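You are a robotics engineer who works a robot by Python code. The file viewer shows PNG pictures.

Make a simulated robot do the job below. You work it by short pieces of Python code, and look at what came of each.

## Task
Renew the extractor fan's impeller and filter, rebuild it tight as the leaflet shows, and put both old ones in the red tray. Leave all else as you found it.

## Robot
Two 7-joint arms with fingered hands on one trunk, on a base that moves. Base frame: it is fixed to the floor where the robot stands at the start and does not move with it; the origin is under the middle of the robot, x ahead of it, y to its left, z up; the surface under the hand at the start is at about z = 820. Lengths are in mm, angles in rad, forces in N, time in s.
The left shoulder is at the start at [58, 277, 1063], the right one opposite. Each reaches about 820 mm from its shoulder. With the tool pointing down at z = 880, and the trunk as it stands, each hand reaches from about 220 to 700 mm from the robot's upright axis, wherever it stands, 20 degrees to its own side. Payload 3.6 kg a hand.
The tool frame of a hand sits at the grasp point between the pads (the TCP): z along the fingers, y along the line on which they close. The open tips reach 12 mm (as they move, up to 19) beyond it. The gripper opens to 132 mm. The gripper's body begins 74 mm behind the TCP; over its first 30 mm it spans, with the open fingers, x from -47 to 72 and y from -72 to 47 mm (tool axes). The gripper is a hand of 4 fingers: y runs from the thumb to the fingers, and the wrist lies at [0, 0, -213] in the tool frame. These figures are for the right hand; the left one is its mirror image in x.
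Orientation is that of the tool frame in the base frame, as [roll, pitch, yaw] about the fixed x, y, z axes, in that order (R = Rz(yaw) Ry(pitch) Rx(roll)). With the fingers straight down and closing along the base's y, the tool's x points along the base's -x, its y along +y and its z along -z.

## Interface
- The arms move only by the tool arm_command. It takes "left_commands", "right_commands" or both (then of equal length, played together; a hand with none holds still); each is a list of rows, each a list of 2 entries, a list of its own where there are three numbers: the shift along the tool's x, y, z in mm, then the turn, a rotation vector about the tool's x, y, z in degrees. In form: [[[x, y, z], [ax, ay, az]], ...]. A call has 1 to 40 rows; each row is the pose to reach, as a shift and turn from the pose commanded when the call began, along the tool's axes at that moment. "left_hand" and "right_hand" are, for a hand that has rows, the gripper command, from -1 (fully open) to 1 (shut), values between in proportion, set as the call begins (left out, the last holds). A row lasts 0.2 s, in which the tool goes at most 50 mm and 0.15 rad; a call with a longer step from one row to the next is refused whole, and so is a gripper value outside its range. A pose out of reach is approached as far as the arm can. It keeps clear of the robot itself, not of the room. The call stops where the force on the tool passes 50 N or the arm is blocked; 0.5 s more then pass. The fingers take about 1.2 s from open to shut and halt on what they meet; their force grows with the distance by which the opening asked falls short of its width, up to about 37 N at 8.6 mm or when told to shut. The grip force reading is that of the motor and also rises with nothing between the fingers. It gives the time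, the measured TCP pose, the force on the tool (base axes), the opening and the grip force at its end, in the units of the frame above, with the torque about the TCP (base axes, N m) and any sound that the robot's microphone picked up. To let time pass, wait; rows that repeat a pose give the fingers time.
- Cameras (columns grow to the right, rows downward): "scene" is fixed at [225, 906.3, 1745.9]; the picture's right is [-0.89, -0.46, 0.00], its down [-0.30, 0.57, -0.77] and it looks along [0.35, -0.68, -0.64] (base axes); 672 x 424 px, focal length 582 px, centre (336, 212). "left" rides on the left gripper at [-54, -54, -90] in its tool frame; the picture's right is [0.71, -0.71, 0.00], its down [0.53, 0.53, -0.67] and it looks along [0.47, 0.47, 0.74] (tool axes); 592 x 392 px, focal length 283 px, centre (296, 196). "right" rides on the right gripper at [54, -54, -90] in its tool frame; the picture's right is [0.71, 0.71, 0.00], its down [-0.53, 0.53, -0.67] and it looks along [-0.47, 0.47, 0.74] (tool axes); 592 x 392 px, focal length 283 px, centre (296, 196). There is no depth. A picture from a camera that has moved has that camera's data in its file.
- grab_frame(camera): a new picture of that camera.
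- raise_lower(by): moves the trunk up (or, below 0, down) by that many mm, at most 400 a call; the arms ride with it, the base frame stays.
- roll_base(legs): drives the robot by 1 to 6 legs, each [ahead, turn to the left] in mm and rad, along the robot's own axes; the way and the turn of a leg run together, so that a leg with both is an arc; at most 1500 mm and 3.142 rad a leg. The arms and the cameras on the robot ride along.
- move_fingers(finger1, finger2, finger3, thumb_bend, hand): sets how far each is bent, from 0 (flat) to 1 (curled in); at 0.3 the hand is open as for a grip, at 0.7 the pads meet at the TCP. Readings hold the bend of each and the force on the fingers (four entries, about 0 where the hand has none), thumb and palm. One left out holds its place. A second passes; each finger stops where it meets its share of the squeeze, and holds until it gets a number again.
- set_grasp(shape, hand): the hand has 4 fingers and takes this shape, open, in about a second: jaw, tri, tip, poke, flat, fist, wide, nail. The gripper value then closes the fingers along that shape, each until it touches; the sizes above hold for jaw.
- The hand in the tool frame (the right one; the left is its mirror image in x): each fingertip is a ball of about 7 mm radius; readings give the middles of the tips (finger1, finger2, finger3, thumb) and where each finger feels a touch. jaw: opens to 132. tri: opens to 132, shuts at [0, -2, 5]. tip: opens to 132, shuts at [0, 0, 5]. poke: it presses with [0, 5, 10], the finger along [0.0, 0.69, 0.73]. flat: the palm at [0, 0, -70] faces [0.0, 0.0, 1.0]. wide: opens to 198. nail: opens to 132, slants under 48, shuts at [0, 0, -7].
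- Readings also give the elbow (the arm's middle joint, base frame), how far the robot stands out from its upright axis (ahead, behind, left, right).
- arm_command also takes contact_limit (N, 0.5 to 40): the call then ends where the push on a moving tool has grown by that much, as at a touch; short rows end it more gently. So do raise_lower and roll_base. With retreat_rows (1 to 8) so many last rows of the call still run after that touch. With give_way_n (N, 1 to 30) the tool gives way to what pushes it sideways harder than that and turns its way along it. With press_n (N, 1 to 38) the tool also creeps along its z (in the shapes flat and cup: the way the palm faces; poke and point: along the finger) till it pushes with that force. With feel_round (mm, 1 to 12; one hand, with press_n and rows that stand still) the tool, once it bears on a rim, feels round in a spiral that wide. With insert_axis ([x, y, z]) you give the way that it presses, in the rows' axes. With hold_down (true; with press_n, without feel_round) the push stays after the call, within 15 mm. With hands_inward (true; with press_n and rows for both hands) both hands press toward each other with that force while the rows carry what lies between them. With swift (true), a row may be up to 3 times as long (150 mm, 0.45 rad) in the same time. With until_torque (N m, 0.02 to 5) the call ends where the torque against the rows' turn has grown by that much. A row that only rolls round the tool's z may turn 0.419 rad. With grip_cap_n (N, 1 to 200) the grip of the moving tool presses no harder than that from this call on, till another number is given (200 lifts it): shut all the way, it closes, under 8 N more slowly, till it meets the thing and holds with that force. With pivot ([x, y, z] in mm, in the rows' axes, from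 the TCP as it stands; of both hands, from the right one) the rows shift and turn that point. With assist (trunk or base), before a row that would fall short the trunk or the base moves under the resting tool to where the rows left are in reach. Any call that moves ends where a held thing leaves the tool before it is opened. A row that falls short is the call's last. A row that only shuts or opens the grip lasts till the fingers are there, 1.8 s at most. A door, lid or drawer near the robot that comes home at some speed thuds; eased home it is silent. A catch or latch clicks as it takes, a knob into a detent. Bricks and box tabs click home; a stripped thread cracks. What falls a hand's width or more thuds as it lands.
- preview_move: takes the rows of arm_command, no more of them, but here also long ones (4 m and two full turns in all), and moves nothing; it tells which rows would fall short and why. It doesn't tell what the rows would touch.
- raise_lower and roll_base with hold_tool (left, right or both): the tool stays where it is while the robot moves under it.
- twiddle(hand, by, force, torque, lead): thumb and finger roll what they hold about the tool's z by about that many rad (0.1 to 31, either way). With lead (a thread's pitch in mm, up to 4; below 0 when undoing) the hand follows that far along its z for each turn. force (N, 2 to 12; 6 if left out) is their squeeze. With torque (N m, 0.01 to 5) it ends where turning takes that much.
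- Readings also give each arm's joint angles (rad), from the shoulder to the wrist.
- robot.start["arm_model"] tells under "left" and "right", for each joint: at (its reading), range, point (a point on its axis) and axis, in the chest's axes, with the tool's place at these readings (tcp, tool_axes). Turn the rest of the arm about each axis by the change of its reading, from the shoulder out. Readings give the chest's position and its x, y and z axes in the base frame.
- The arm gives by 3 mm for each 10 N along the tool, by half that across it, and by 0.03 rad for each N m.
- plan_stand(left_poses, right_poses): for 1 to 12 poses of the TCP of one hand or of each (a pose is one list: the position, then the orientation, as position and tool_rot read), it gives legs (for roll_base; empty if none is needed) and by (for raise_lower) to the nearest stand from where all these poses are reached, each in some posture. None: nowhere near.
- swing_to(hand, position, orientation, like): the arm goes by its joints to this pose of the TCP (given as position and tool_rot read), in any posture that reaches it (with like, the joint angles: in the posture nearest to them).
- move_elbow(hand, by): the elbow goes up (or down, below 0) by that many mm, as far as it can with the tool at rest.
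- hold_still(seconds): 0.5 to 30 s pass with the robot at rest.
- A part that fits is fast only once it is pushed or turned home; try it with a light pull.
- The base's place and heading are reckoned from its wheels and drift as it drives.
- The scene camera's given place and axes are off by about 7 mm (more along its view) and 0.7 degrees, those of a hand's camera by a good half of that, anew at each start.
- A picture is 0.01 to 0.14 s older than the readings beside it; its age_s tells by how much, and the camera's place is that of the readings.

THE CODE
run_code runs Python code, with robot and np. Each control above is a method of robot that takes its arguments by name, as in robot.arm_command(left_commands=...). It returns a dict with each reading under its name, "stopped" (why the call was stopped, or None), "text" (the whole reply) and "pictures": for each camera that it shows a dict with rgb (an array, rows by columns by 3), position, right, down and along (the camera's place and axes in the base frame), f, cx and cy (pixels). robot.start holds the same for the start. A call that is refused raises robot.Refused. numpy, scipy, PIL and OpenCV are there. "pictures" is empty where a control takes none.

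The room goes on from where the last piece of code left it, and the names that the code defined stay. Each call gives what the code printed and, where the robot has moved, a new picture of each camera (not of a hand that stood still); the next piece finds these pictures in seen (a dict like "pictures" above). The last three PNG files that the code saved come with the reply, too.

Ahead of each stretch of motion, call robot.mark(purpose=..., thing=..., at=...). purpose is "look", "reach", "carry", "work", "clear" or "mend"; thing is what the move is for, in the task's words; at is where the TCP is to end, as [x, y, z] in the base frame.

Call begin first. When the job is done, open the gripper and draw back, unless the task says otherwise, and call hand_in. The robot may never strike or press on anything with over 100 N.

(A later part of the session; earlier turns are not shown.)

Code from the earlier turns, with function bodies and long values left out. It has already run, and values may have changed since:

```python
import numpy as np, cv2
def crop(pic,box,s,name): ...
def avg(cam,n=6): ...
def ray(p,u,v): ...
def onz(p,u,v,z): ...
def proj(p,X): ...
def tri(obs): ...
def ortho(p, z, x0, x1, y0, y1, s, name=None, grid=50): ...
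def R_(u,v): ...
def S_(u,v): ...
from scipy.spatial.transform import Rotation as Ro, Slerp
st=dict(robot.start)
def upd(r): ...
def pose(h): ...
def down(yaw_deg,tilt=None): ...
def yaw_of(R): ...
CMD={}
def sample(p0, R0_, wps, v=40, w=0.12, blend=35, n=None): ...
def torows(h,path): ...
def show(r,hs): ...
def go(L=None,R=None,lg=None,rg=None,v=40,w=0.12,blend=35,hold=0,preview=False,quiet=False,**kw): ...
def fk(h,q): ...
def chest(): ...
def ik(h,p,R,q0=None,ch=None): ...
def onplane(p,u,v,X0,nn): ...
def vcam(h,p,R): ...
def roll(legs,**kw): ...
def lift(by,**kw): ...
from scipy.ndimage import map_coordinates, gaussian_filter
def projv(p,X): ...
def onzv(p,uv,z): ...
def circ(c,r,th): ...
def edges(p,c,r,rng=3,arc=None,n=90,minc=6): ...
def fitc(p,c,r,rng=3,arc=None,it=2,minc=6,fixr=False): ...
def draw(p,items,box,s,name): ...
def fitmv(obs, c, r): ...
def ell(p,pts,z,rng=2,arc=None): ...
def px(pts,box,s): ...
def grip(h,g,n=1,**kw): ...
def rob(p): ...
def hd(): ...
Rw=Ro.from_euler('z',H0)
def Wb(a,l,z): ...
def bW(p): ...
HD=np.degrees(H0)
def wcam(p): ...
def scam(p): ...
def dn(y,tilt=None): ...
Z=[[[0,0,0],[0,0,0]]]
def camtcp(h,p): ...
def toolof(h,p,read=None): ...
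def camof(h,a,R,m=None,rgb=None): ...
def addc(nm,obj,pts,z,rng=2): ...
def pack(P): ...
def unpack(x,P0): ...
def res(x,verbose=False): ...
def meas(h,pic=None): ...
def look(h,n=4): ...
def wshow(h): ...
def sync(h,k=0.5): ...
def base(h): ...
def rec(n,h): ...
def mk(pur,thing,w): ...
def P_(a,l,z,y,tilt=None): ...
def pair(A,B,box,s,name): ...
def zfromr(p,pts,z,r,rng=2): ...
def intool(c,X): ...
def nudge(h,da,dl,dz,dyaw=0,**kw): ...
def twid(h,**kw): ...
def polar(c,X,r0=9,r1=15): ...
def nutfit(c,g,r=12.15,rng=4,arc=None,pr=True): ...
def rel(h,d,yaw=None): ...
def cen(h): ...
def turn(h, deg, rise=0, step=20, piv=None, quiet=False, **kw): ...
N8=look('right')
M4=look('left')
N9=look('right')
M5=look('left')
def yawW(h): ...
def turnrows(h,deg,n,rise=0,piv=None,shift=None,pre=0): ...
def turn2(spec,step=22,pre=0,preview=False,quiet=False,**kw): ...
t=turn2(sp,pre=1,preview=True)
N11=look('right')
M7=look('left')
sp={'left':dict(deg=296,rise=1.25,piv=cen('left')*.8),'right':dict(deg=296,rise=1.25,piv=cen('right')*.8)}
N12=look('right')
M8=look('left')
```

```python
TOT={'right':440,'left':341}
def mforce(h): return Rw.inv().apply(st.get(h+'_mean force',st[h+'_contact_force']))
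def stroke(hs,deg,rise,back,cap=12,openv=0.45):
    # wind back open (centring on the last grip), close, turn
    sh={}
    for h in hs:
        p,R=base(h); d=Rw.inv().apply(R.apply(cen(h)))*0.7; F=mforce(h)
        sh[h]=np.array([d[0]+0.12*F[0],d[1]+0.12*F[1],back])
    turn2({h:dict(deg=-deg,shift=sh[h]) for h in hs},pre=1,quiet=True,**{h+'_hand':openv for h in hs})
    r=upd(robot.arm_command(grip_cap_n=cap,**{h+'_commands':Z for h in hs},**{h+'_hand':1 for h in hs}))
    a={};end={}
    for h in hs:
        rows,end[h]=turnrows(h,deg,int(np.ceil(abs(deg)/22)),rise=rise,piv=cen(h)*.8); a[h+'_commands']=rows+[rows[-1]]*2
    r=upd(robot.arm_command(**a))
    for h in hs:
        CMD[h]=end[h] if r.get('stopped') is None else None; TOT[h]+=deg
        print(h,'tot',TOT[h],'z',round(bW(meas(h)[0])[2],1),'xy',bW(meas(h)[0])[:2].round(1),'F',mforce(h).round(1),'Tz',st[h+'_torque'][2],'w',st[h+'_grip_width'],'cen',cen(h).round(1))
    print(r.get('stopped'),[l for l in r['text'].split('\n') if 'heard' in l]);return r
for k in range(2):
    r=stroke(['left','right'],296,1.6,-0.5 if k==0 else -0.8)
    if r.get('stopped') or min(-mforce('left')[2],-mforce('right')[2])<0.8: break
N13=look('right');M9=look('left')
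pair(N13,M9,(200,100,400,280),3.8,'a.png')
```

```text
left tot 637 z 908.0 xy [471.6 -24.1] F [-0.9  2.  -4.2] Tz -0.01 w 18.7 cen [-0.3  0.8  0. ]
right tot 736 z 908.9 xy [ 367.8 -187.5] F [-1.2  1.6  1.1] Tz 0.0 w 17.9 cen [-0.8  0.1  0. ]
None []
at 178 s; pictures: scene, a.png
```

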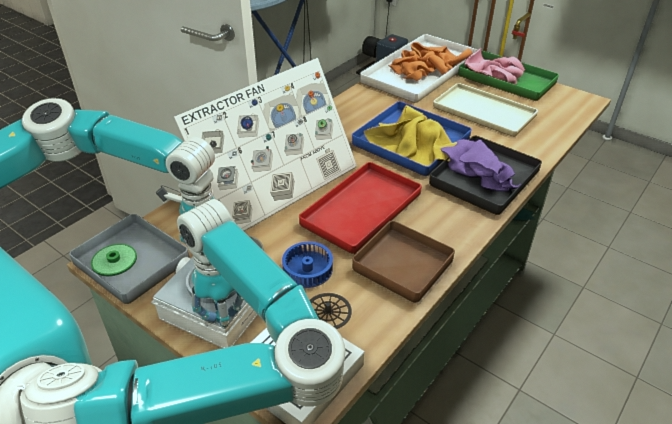

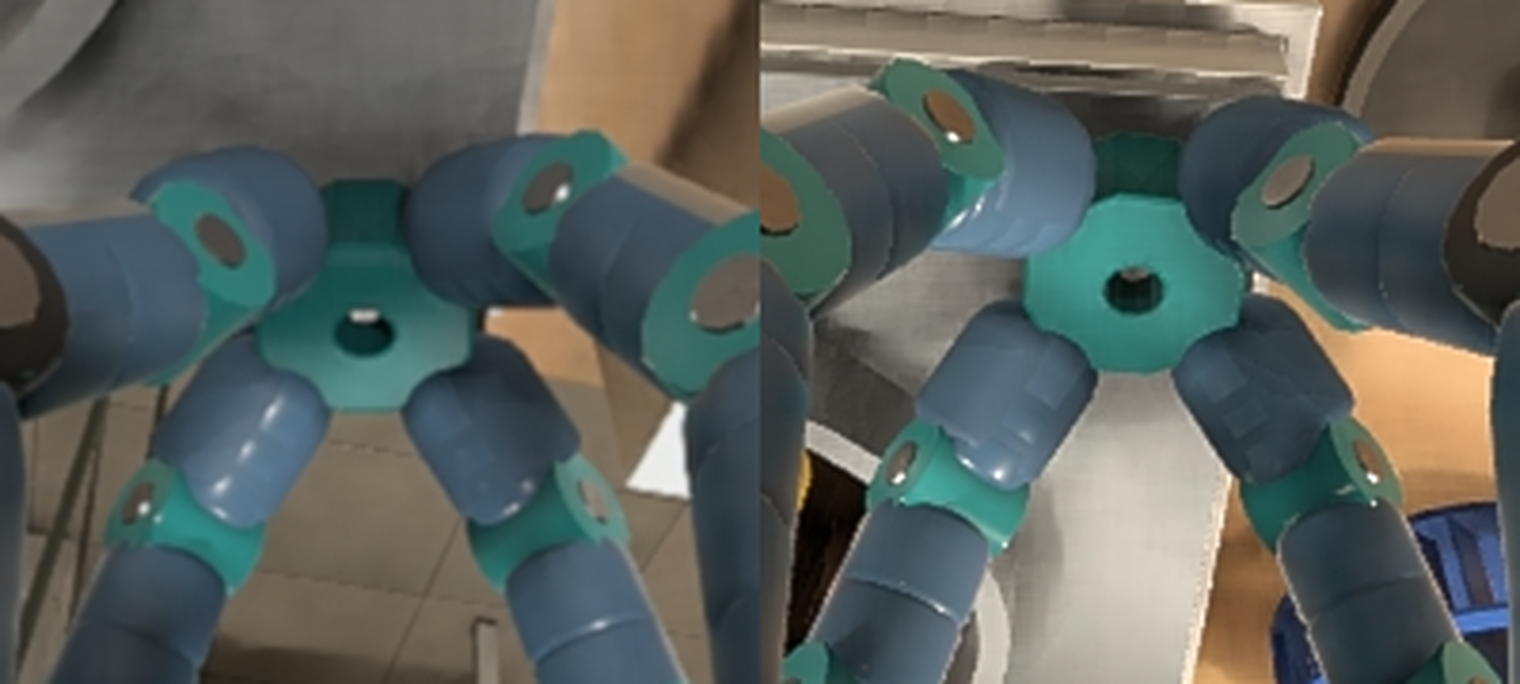

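```python
rec('nutA_free','right')
r=nudge('right',0,0,4,v=1.5,contact_limit=5,hold=2);print(mforce('right'));wshow('right')
N14=look('right')
pair(N13,N14,(200,100,400,280),3.8,'a.png')
```

```text
nutA_free (array([ 367.77742727, -187.54194513,  908.88639399]), np.float64(150.09258666646878), 'right')
stopped: stopped in row 4 (right hand): the force on the tool changed by as much as was asked; the commanded pose now lies on the row's line, as far along as the tool got t 179.8
right [742.2 367.6 908.7] yaw 45.8 z [ 0.005  0.001 -1.   ] F [-1.0, 0.5, -0.7] T [-0.01, 0.0, 0.0] w 18.0 gf 12.2 ff [12.7, 11.6, 10.4, 0.0, 11.5, 0.1] q [ 1.36  1.02 -0.97  2.18  1.68 -1.73 -2.74]
  | right joints allow a turn about the tool's z of: [5.76, -0.175]
  | stopped in row 4 (right hand): the force on the tool changed by as much as was asked; the commanded pose now lies on the row's line, as far along as the tool got
[-1.2421111   1.60401372  1.1       ]
right W [ 367.8 -188.   909.1] yawW 150.0 F [-0.2 -1.1 -0.7]
at 180 s; pictures: scene, a.png
```

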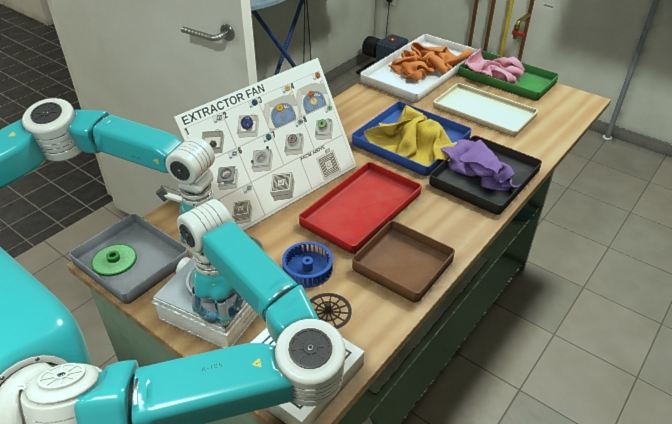

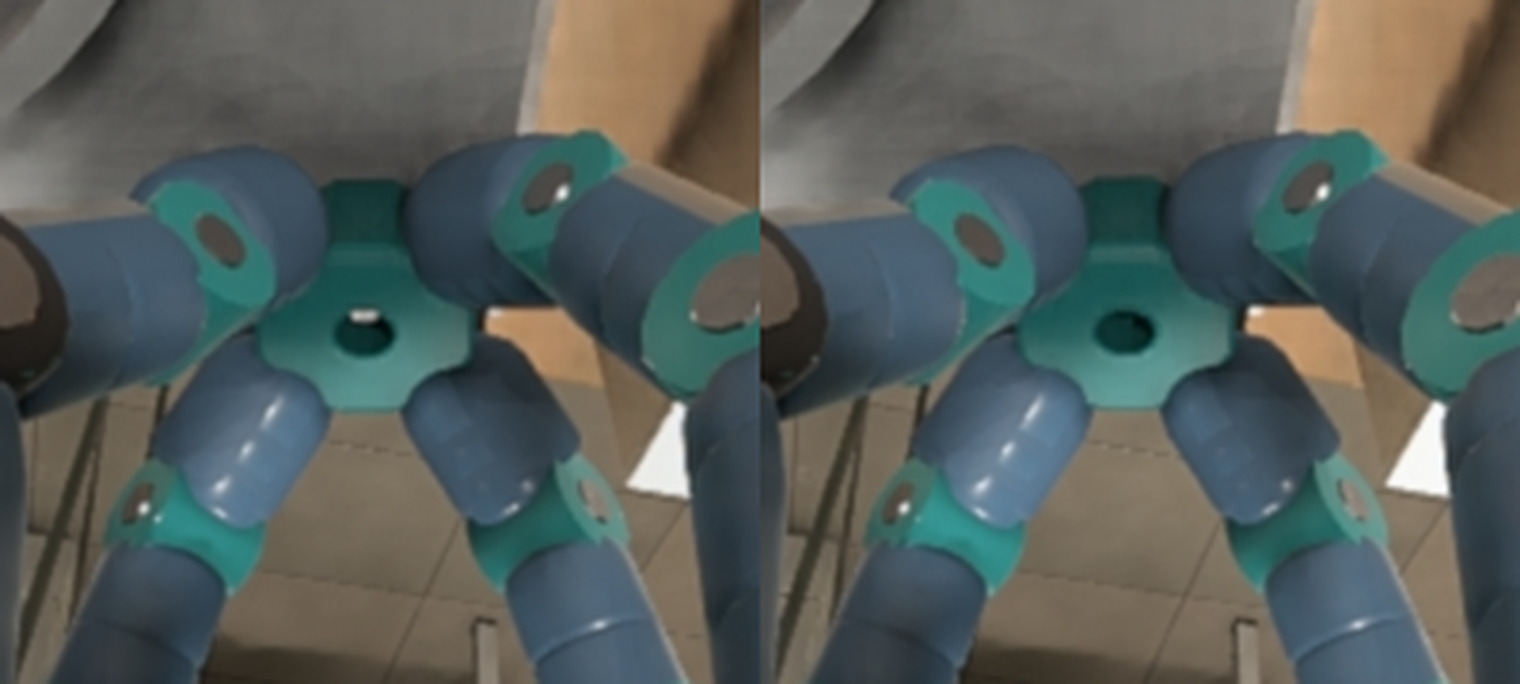

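```python
def upd(r):
    for h in('left','right'): st.pop(h+'_mean force',None)
    for k,v in r.items():
        if k not in('pictures','text'): st[k]=v
    return r
def stroke(hs,deg,pitch=1.25,pull=1.5,cap=12,openv=0.45):
    sh={}
    for h in hs:
        p,R=base(h); d=Rw.inv().apply(R.apply(cen(h)))*0.7; F=mforce(h)
        sh[h]=np.array([d[0]+0.12*F[0],d[1]+0.12*F[1],0.33*F[2]])
    turn2({h:dict(deg=-deg,shift=sh[h]) for h in hs},pre=1,quiet=True,**{h+'_hand':openv for h in hs})
    r=upd(robot.arm_command(grip_cap_n=cap,**{h+'_commands':Z for h in hs},**{h+'_hand':1 for h in hs}))
    a={};end={}
    for h in hs:
        rows,e=turnrows(h,deg,int(np.ceil(abs(deg)/22)),rise=pitch*deg/360,piv=cen(h)*.8)
        last=[list(np.array(rows[-1][0])+[0,0,-pull]),rows[-1][1]]; last[0]=[float(x) for x in last[0]]
        a[h+'_commands']=rows+[last]*3; end[h]=(e[0]+[0,0,pull],e[1])
    r=upd(robot.arm_command(**a))
    for h in hs:
        CMD[h]=end[h] if r.get('stopped') is None else None; TOT[h]+=deg; m=bW(meas(h)[0])
        print(h,'tot',TOT[h],'pos',m.round(1),'F',mforce(h).round(1),'Tz',st[h+'_torque'][2],'w',st[h+'_grip_width'],'cen',cen(h).round(1))
    print(r.get('stopped'),[l for l in r['text'].split('\n') if 'heard' in l]);return r
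st.pop('right_mean force',None);st.pop('left_mean force',None)
for k in range(2):
    r=stroke(['left','right'],296)
    if r.get('stopped') or min(-mforce('left')[2],-mforce('right')[2])<1.5: break
N13=look('right');M9=look('left')
pair(N13,M9,(200,100,400,280),3.8,'a.png')
```

```text
left tot 933 pos [470.9 -24.5 908. ] F [-1.6 -1.8 -3.9] Tz -0.01 w 18.1 cen [0.6 0.2 0. ]
right tot 1032 pos [ 367.2 -187.2  911.7] F [ 0.  -0.6 -2.4] Tz 0.01 w 21.5 cen [1.2 0.  0. ]
None []
left tot 1229 pos [471.  -25.2 909.9] F [-0.3  2.3 -1.4] Tz -0.07 w 18.0 cen [-0.2 -0.2  0. ]
right tot 1328 pos [ 368.  -187.   910.7] F [ 2.6 -2.4 -2.1] Tz -0.07 w 20.3 cen [ 0.3 -0.9  0. ]
None []
at 200 s; pictures: scene, a.png
```

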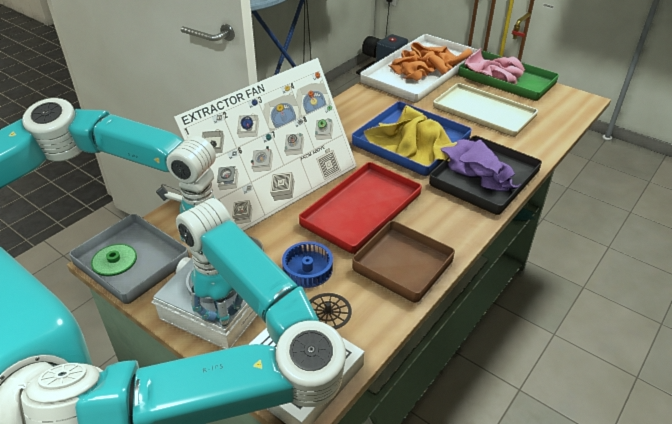

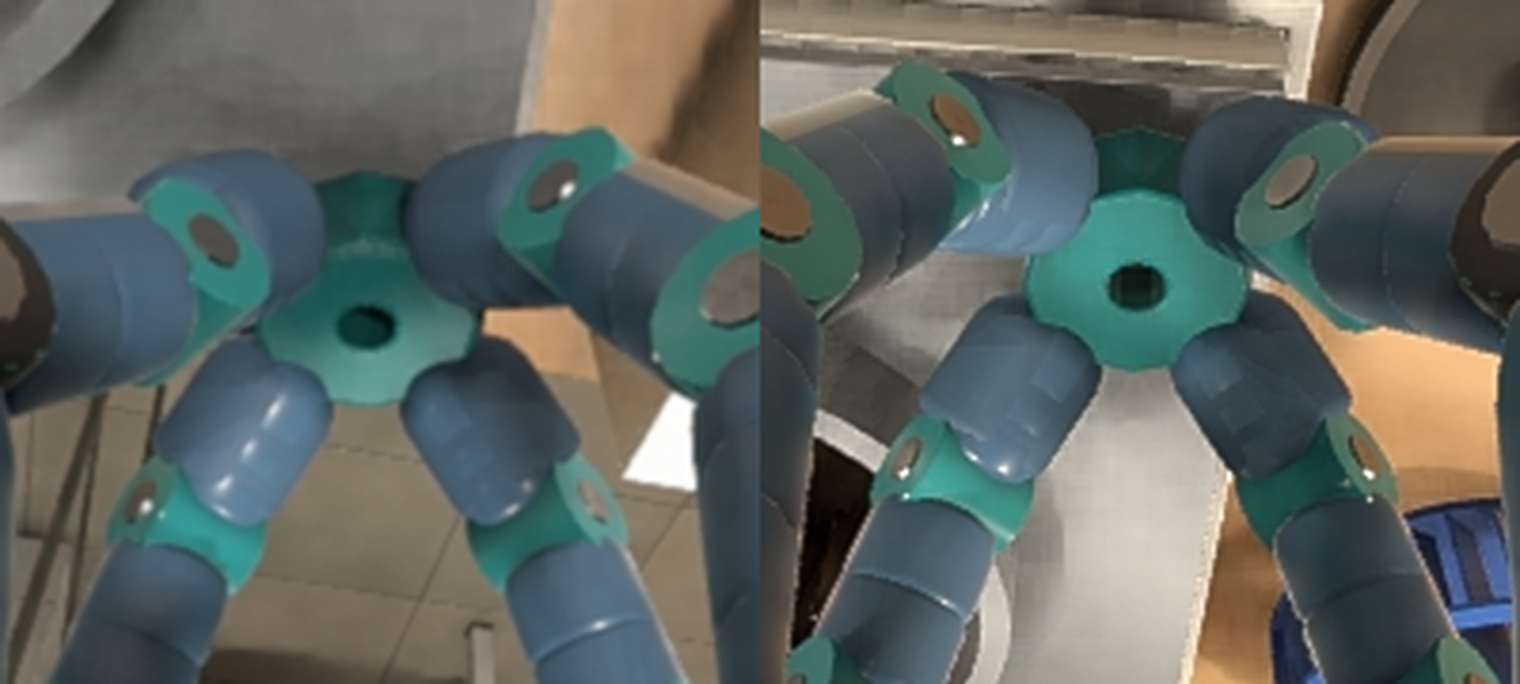

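```python
r=go(L=[rel('left',[0,0,2])],R=[rel('right',[0,0,2])],v=2,hold=3,quiet=True)
for h in('left','right'): print(h,mforce(h).round(1),bW(meas(h)[0]).round(1))
N14=look('right');M10=look('left')
pair(N14,M10,(200,100,400,280),3.8,'a.png')
```

```text
left [ 0.   0.3 -7. ] [472.2 -25.9 910. ]
right [ 0.1 -0.2 -6.8] [ 367.  -187.2  913.2]
at 202 s; pictures: scene, a.png
```

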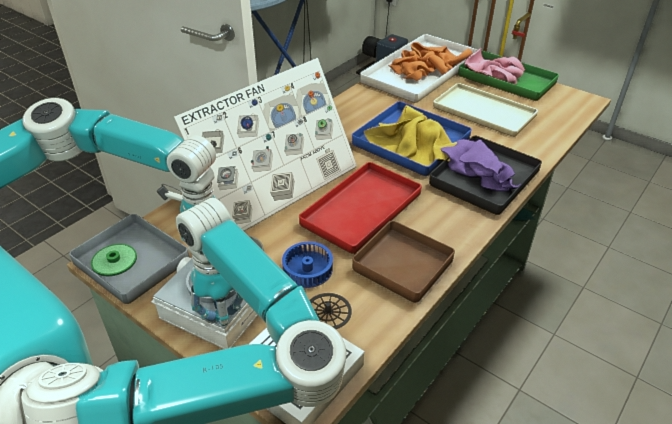

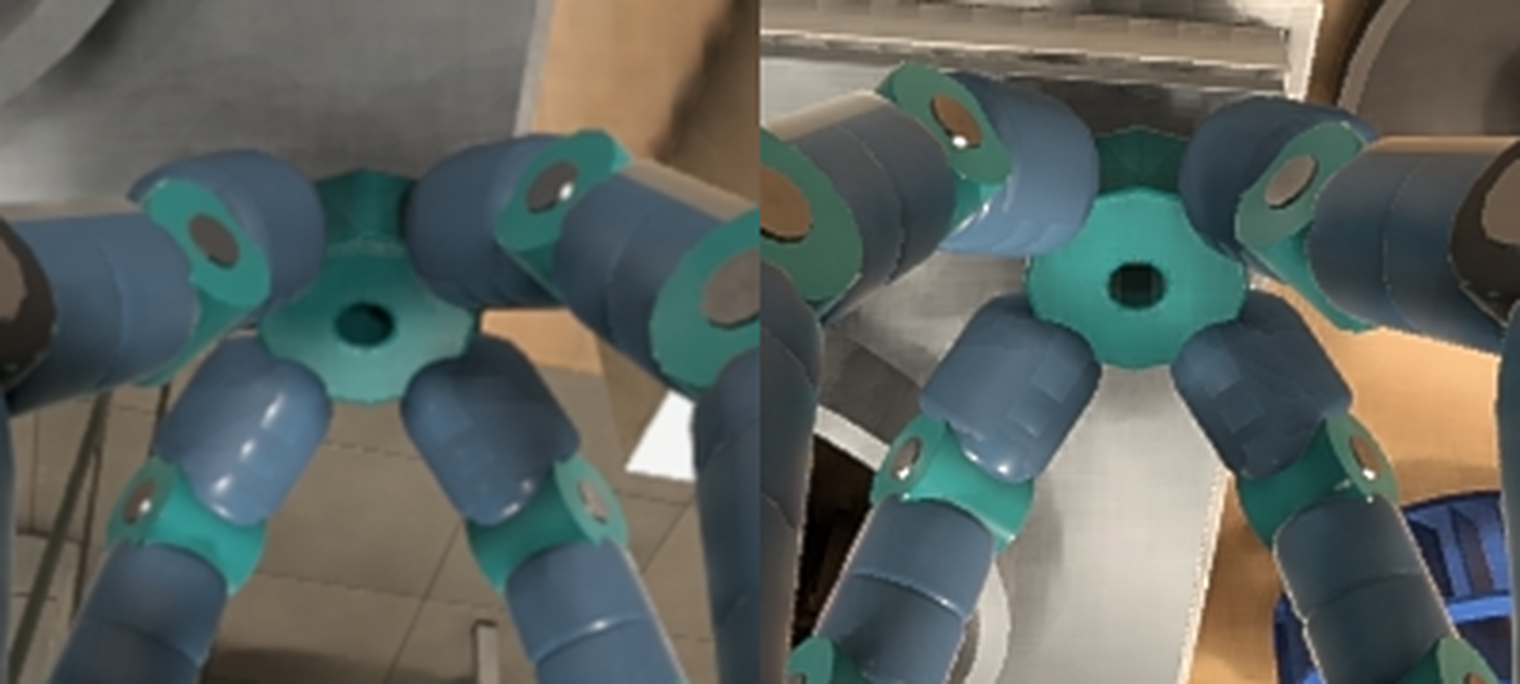

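```python
VREF={'right':189.0,'left':175.7}
def holepx(h,rad=16):
    p=robot.grab_frame(camera=h)['pictures'][h]['rgb'].astype(float); u0={'right':296,'left':299}[h]; v0=int(VREF[h])
    w=gaussian_filter(p[v0-rad:v0+rad,u0-rad:u0+rad,1],1); med=np.percentile(w,75); m=(w<med*.55)
    from scipy.ndimage import label,center_of_mass
    lb,n=label(m); best=None
    for i in range(1,n+1):
        cy,cx=center_of_mass(lb==i); a=(lb==i).sum(); d=np.hypot(cy-rad,cx-rad)
        if 60<a<260 and d<9 and(best is None or d<best[0]): best=(d,cx+u0-rad+.5,cy+v0-rad+.5)
    return None if best is None else np.array(best[1:])
def stroke(hs,deg,pitch=1.0,pull=2.2,cap=12,openv=0.45):
    sh={}
    for h in hs:
        p,R=base(h); d=Rw.inv().apply(R.apply(cen(h)))*0.7; F=mforce(h); hp=holepx(h)
        dz=0 if hp is None else float(np.clip((hp[1]-VREF[h])/1.6*0.7,-1.5,1))
        sh[h]=np.array([d[0]+0.12*F[0],d[1]+0.12*F[1],0.33*F[2]+dz])
    turn2({h:dict(deg=-deg,shift=sh[h]) for h in hs},pre=1,quiet=True,**{h+'_hand':openv for h in hs})
    r=upd(robot.arm_command(grip_cap_n=cap,**{h+'_commands':Z for h in hs},**{h+'_hand':1 for h in hs}))
    a={};end={}
    for h in hs:
        rows,e=turnrows(h,deg,int(np.ceil(abs(deg)/22)),rise=pitch*deg/360,piv=cen(h)*.8)
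        last=[[float(x) for x in np.array(rows[-1][0])+[0,0,-pull]],rows[-1][1]]
        a[h+'_commands']=rows+[last]*3; end[h]=(e[0]+[0,0,pull],e[1])
    r=upd(robot.arm_command(**a))
    for h in hs:
        CMD[h]=end[h] if r.get('stopped') is None else None; TOT[h]+=deg; m=bW(meas(h)[0])
        print(h,'tot',TOT[h],'pos',m.round(1),'F',mforce(h).round(1),'Tz',st[h+'_torque'][2],'w',st[h+'_grip_width'],'cen',cen(h).round(1),'hole',holepx(h))
    print(r.get('stopped'),[l for l in r['text'].split('\n') if 'heard' in l]);return r
print(holepx('right'),holepx('left'))
for k in range(3):
    r=stroke(['left','right'],296)
    if r.get('stopped') or min(-mforce('left')[2],-mforce('right')[2])<1.3: break
N13=look('right');M9=look('left')
pair(N13,M9,(200,100,400,280),3.8,'a.png')
```

```text
[296.03642384 184.63907285] [299.13970588 175.11764706]
left tot 1525 pos [473.2 -25.1 914.7] F [ 0.2  0.  -0.2] Tz -0.05 w 19.1 cen [-0.1  0.9  0. ] hole [298.924 176.668]
right tot 1624 pos [ 368.8 -187.4  916. ] F [-0.4  0.2  0. ] Tz -0.02 w 20.6 cen [-1.  1.  0.] hole [297.15333333 186.1       ]
None []
at 213 s; pictures: scene, left, a.png
```

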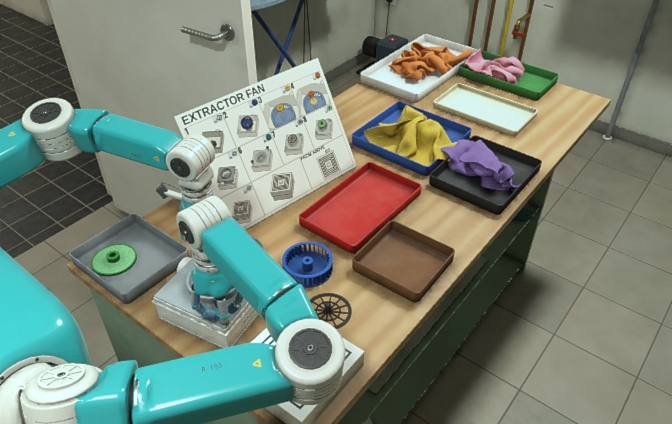

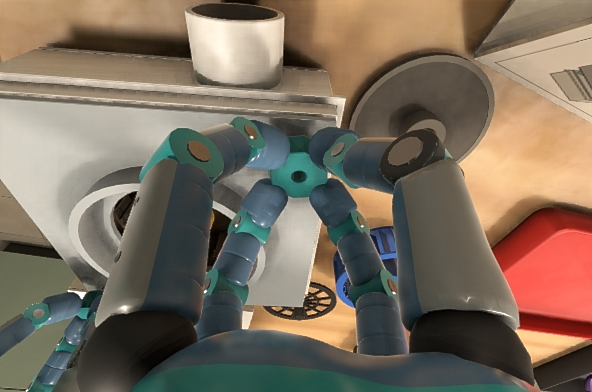

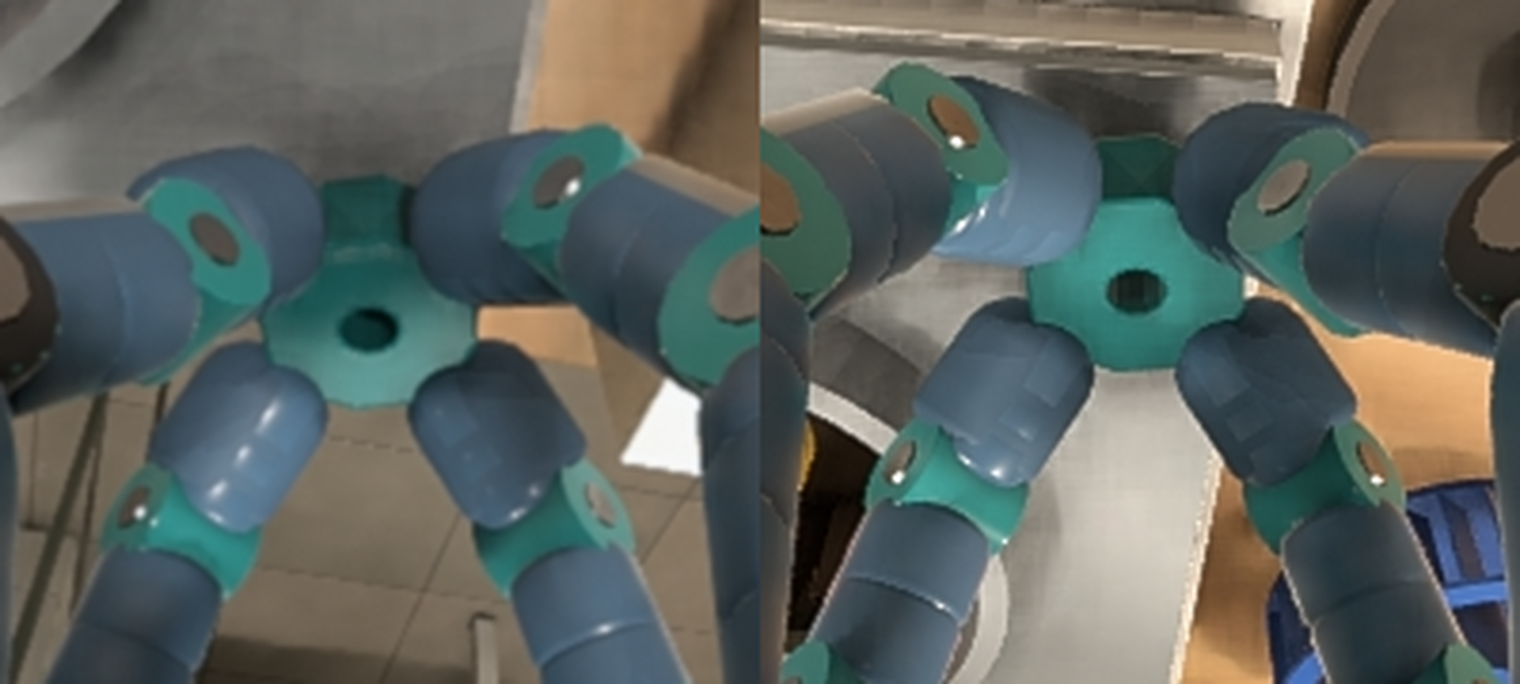

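```python
rec('nutA_free','right');rec('nutB_free','left')
mk('carry','thumb nuts',(491.6,-151.1,907))
r=go(L=[rel('left',[0,0,12])],R=[rel('right',[0,0,12])],v=6,contact_limit=5,quiet=True);print(r['stopped'])
if r['stopped'] is None:
    WL=[P_(465,-18,936,148),P_(395,-18,936,125),P_(348.4,-59.9,930,102.5),P_(348.4,-59.9,912,102.5)]
    WR=[P_(375,-193,937,148),P_(445,-193,937,125),P_(491.6,-151.1,932,102.5),P_(491.6,-151.1,914,102.5)]
    t=go(L=WL,R=WR,preview=True,v=25,blend=12)
    if 'every row' in t:
        go(L=WL,R=WR,v=25,blend=12,quiet=True);wshow('left');wshow('right')
```

```text
nutA_free (array([ 368.78181419, -187.44035528,  915.96521162]), np.float64(149.9195711236211), 'right')
nutB_free (array([473.17638777, -25.05227736, 914.74579486]), np.float64(150.9414183688623), 'left')
None
every row is in reach
left fingertips at the last pose, as now bent (base frame): [[886.0, 353.0, 907.0], [871.0, 371.0, 906.0], [855.0, 354.0, 906.0], [870.0, 339.0, 906.0]]
right fingertips at the last pose, as now bent (base frame): [[732.0, 238.0, 909.0], [748.0, 255.0, 909.0], [764.0, 237.0, 909.0], [747.0, 222.0, 909.0]]
left W [349.  -62.  911.2] yawW 102.5 F [-0.2  0.4 -0.1]
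right W [ 492.1 -150.3  914.8] yawW 102.7 F [-0.5 -0.1  0.4]
at 217 s; pictures: scene, right, left
```

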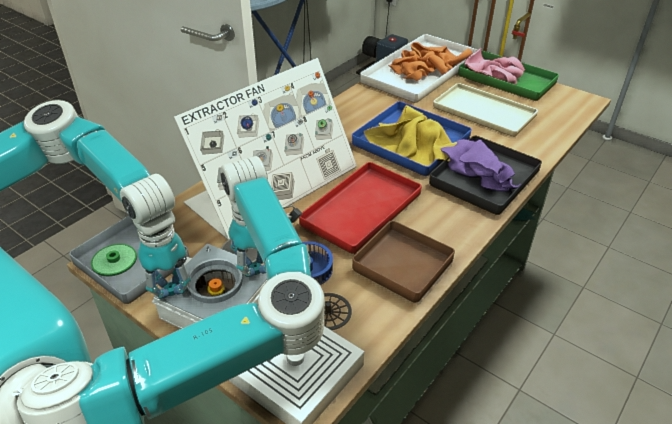

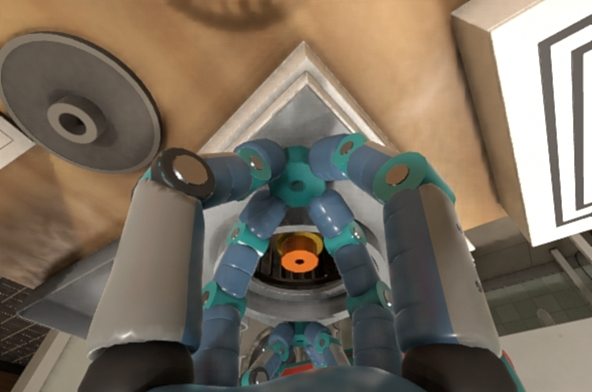

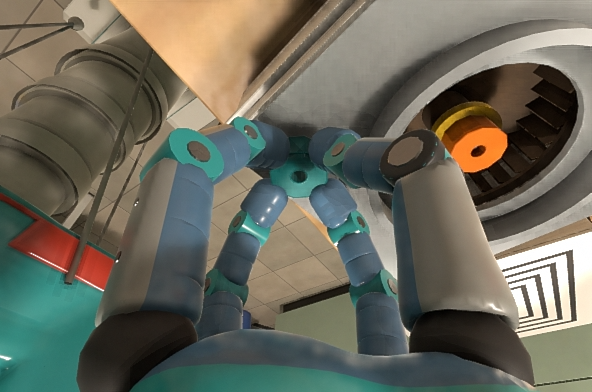

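```python
r=go(L=[rel('left',[0,0,-7.5])],R=[rel('right',[0,0,-8])],v=4,hold=2,quiet=True)
for h in('left','right'): print(h,mforce(h).round(1),bW(meas(h)[0]).round(1))
for h in('left','right'):
    if mforce(h)[2]<0.7: nudge(h,0,0,-4,v=2,contact_limit=2,quiet=True);wshow(h)
rec('nutA_park','right');rec('nutB_park','left')
mk('clear','thumb nuts',(491.6,-151.1,945))
upd(robot.arm_command(left_commands=Z,right_commands=Z,left_hand=0.45,right_hand=0.45))
N15=look('right');M11=look('left')
go(L=[P_(348.4,-59.9,935,102.5),P_(355,-35,955,108)],R=[P_(491.6,-151.1,935,102.5),P_(480,-148,958,90)],v=25,blend=12,quiet=True)
WL=[P_(410,150,985,128)];WR=[P_(420,-106,975,12.5)]
t=go(L=WL,R=WR,preview=True)
if 'every row' in t:
    mk('reach','plate',(420,-106,975))
    go(L=WL,R=WR,lg=-1,rg=-1,w=0.135,quiet=True);sync('left');sync('right');wshow('right')
    PL1=look('right');DL4=look('left')
    crop(PL1,(0,0,592,392),2.5,'a.png');crop(DL4,(200,200,420,360),6,'b.png')
```

```text
left [ 0.2 -0.6  7.5] [349.3 -60.5 906.1]
right [-0.3  0.7  2.7] [ 491.  -149.8  907.7]
nutA_park (array([ 490.98112875, -149.78503892,  907.67566435]), np.float64(102.65118515497795), 'right')
nutB_park (array([349.27610771, -60.45181208, 906.12194836]), np.float64(102.53504389966247), 'left')
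every row is in reach
left fingertips at the last pose, as now bent (base frame): [[1081.0, 253.0, 980.0], [1048.0, 265.0, 980.0], [1036.0, 233.0, 980.0], [1068.0, 220.0, 980.0]]
right fingertips at the last pose, as now bent (base frame): [[810.0, 321.0, 970.0], [834.0, 296.0, 969.0], [808.0, 272.0, 970.0], [784.0, 297.0, 970.0]]
right W [ 420.6 -105.9  976.6] yawW 12.5 F [-0.  -0.3  1. ]
at 225 s; pictures: scene, right, left, a.png, b.png
```

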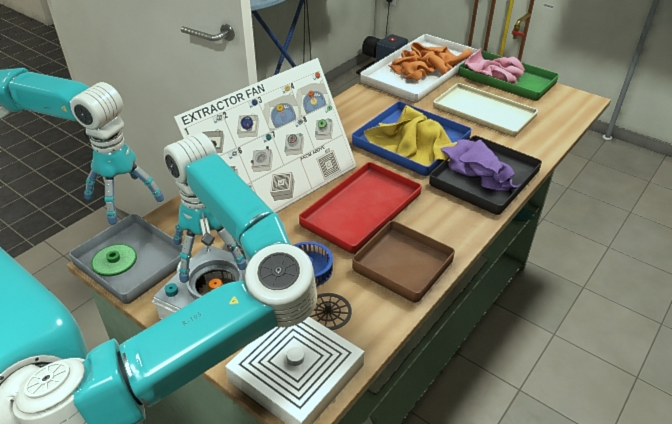

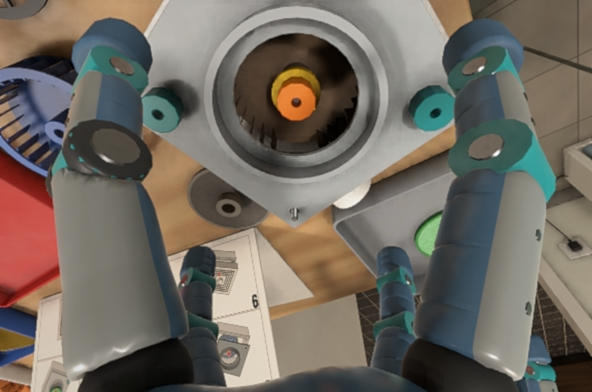

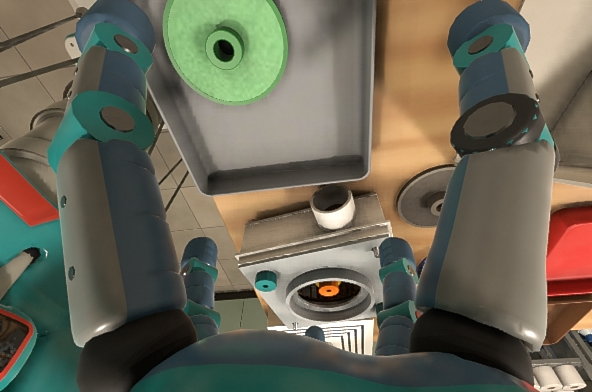

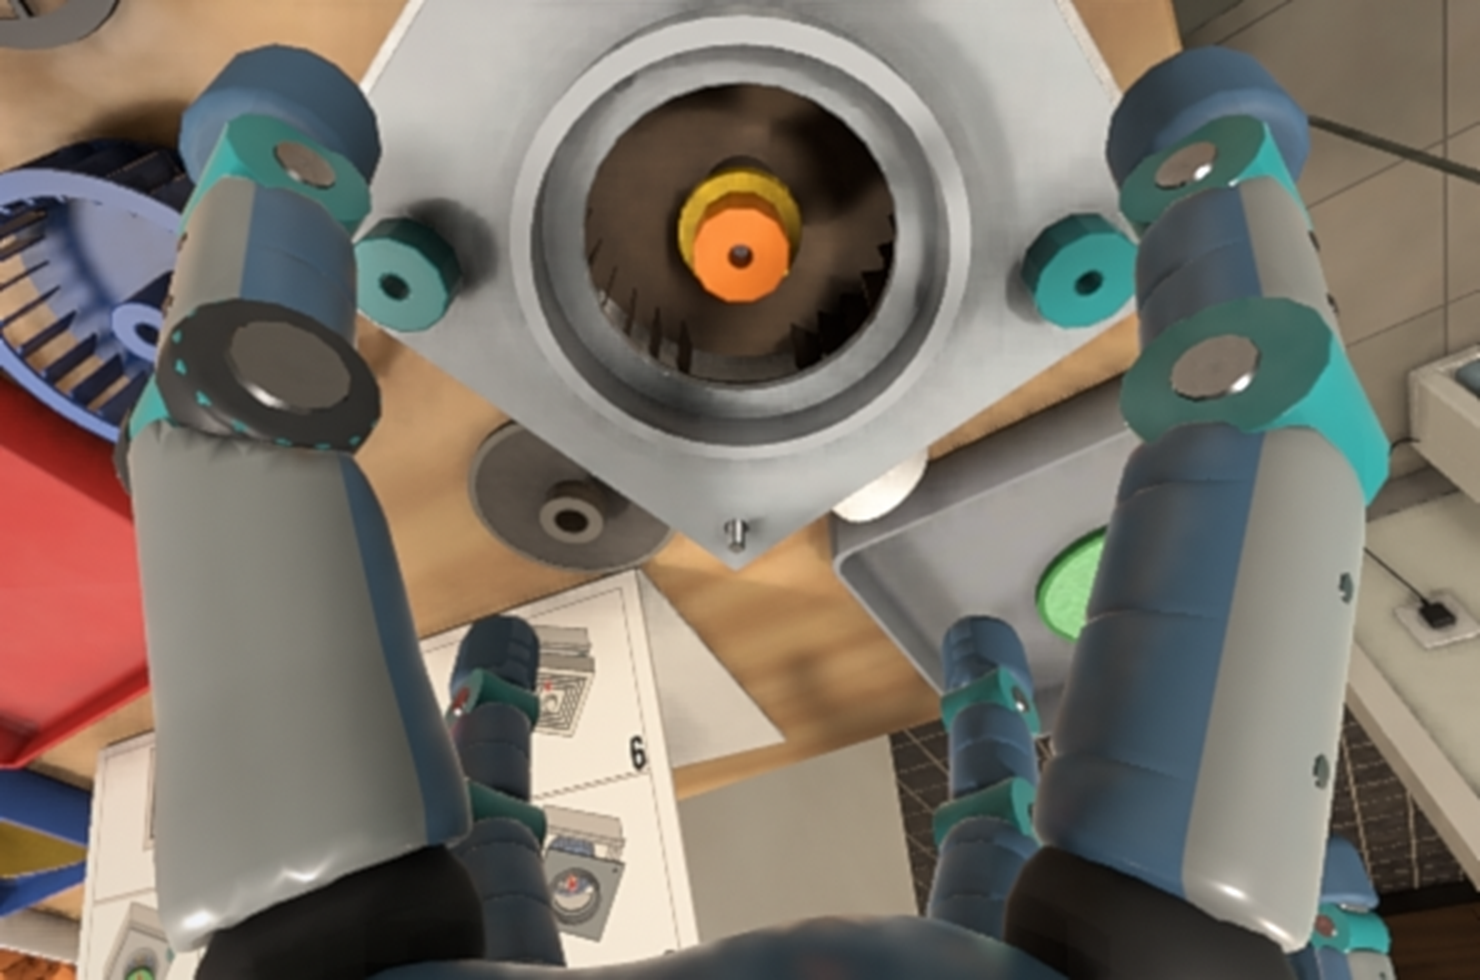

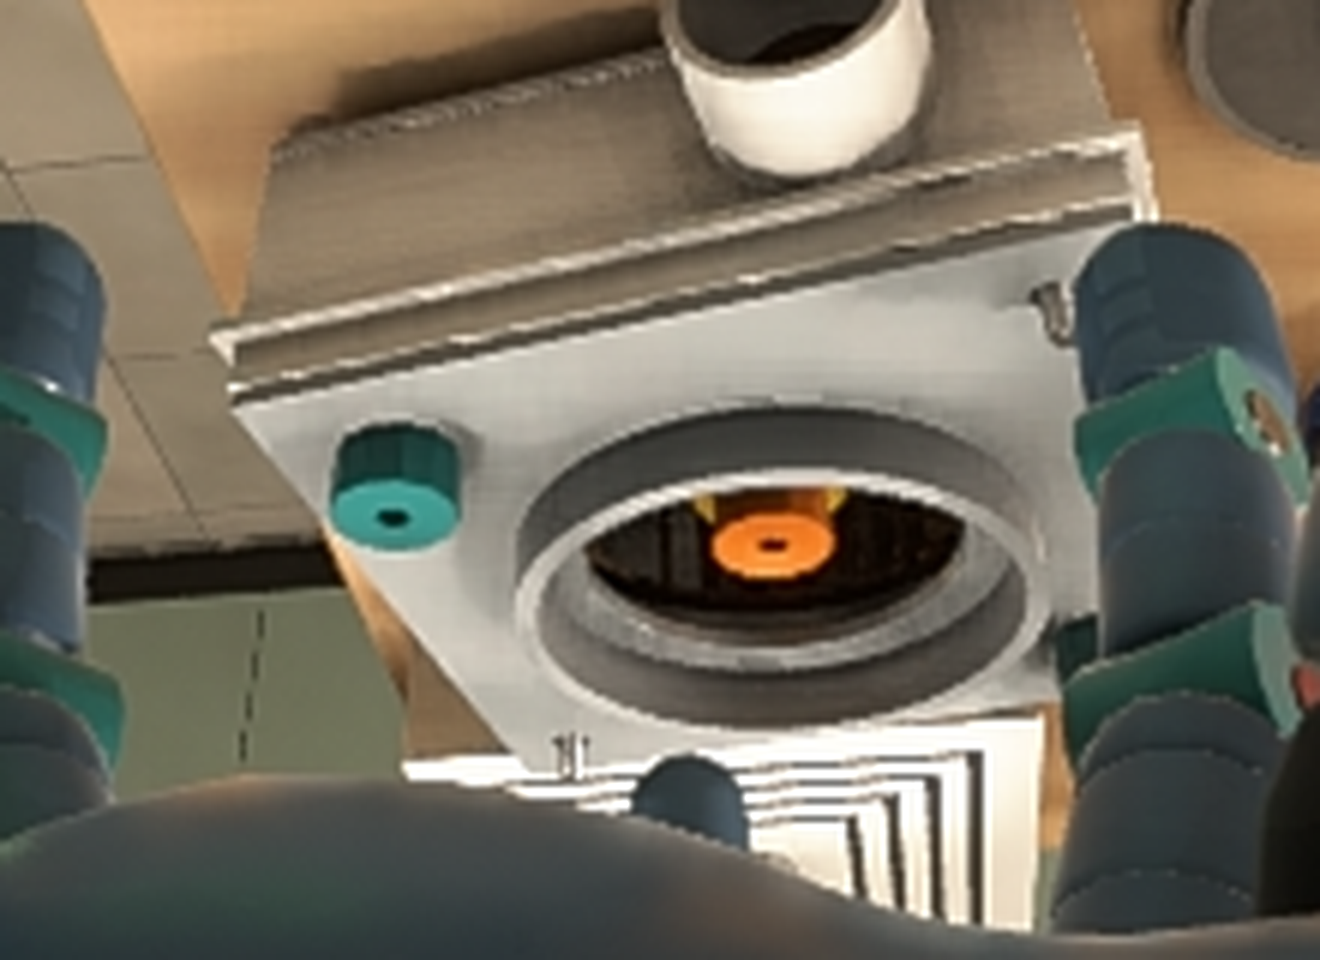

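```python
c,r,E,m=ell(PL1,px([(510,235),(971,235),(740,15),(740,460)],(0,0),2.5),905);print('ring',c,r,m,intool(PL1,c))
c2,r2,E,m=ell(PL1,px([(583,235),(897,235),(740,84),(740,385)],(0,0),2.5),892);print('hole',c2,r2,m)
sB=onz(PL1,736/2.5,527/2.5,892);cB=onz(PL1,736/2.5,571/2.5,892);print(sB,cB,np.degrees(np.arctan2(*(sB-c)[1::-1]))-45,np.degrees(np.arctan2(*(cB-c)[1::-1]))-45)
d=c-PL1['tcp']
mk('reach','plate',(c[0],c[1],907.3))
go(R=[rel('right',[d[0],d[1],-45]),rel('right',[d[0],d[1],907.3-PL1['tcp'][2]])],v=18,blend=12,quiet=True);wshow('right')
PL2=look('right')
c,r,E,m=fitc(PL2,c,54.5,rng=4);print('ring',c,r,m,intool(PL2,c))
crop(PL2,(0,0,592,392),2.5,'a.png')
```

```text
ring [ 420.69288291 -104.67311958  905.        ] 54.75653792131559 0.06989988183093132 [-0.55749142  1.38683029 71.62167433]
hole [ 420.45667107 -105.22248849  892.        ] 39.99949674621489 0.15276969754678404
[473.40537959 -24.78233039 892.        ] [485.71363147  -5.65212966 892.        ] 11.582894891576814 11.709655341401934
right W [ 420.6 -103.9  905.6] yawW 12.6 F [ 0.6 -0.3  0. ]
ring [ 420.69605018 -104.27096999  905.        ] 54.8526266835572 0.05617352145753429 [-0.0375714  -0.40948857  0.57729689]
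at 227 s; pictures: scene, right, a.png
```

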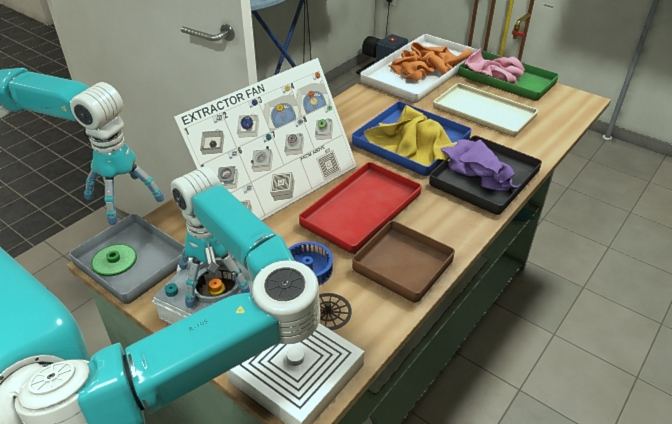

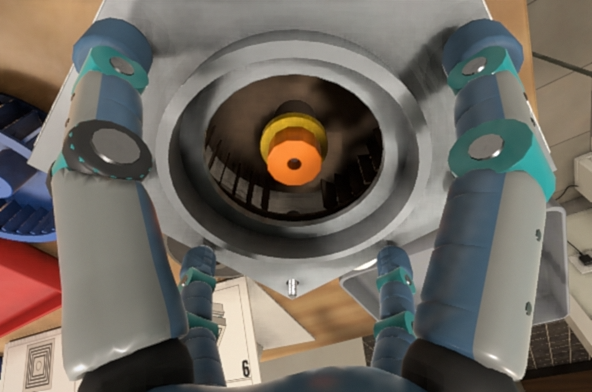

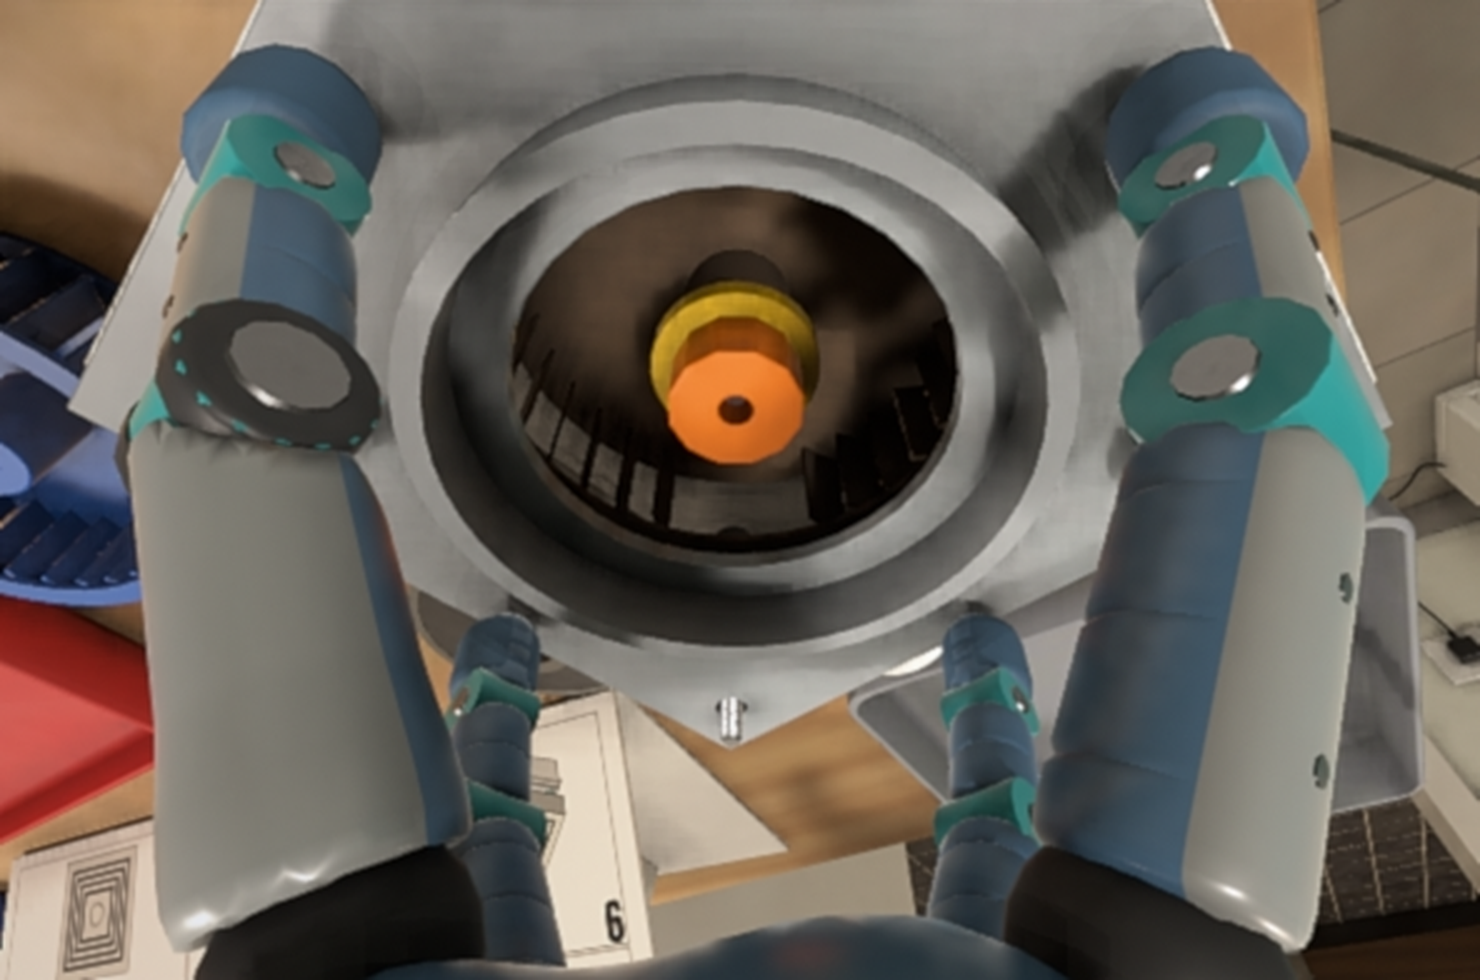

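```python
go(R=[rel('right',[0,0,1.0])],rg=1,grip_cap_n=22,hold=5,quiet=True);wshow('right');print(st['right_fingertips'],st['right_finger forces'],st['right_grip_width'])
rec('plate_on','right');PL3=look('right');DL5=look('left')
mk('work','plate',(420.7,-104.5,928))
r=nudge('right',0,0,20,v=5,contact_limit=12,hold=2,quiet=True);print(r['stopped'],mforce('right'));wshow('right');print(st['right_fingertips'])
PL4=look('right');DL6=look('left')
pair(PL3,PL4,(130,0,470,330),2.3,'a.png');pair(DL5,DL6,(200,200,420,360),3.5,'b.png')
```

```text
right W [ 420.1 -104.5  906.9] yawW 12.7 F [ 0.1  0.  -0.4]
[[58.2, 0.2, 5.8], [-0.7, 54.2, 5.8], [-56.2, 0.3, 4.4], [0.0, -60.2, 5.4]] [19.8, 18.3, 19.5, 0.0, 22.2, 0.1] 99.5
plate_on (array([ 420.12612076, -104.47207837,  906.90612346]), np.float64(12.743056433970736), 'right')
None [-0.11140937 -0.04886667 -1.54      ]
right W [ 419.7 -105.3  927.3] yawW 12.7 F [ 0.6 -0.2 -2.1]
[[58.2, 0.2, 5.8], [-0.7, 54.2, 5.8], [-56.2, 0.3, 4.4], [0.0, -60.2, 5.4]]
at 231 s; pictures: scene, right, a.png, b.png
```

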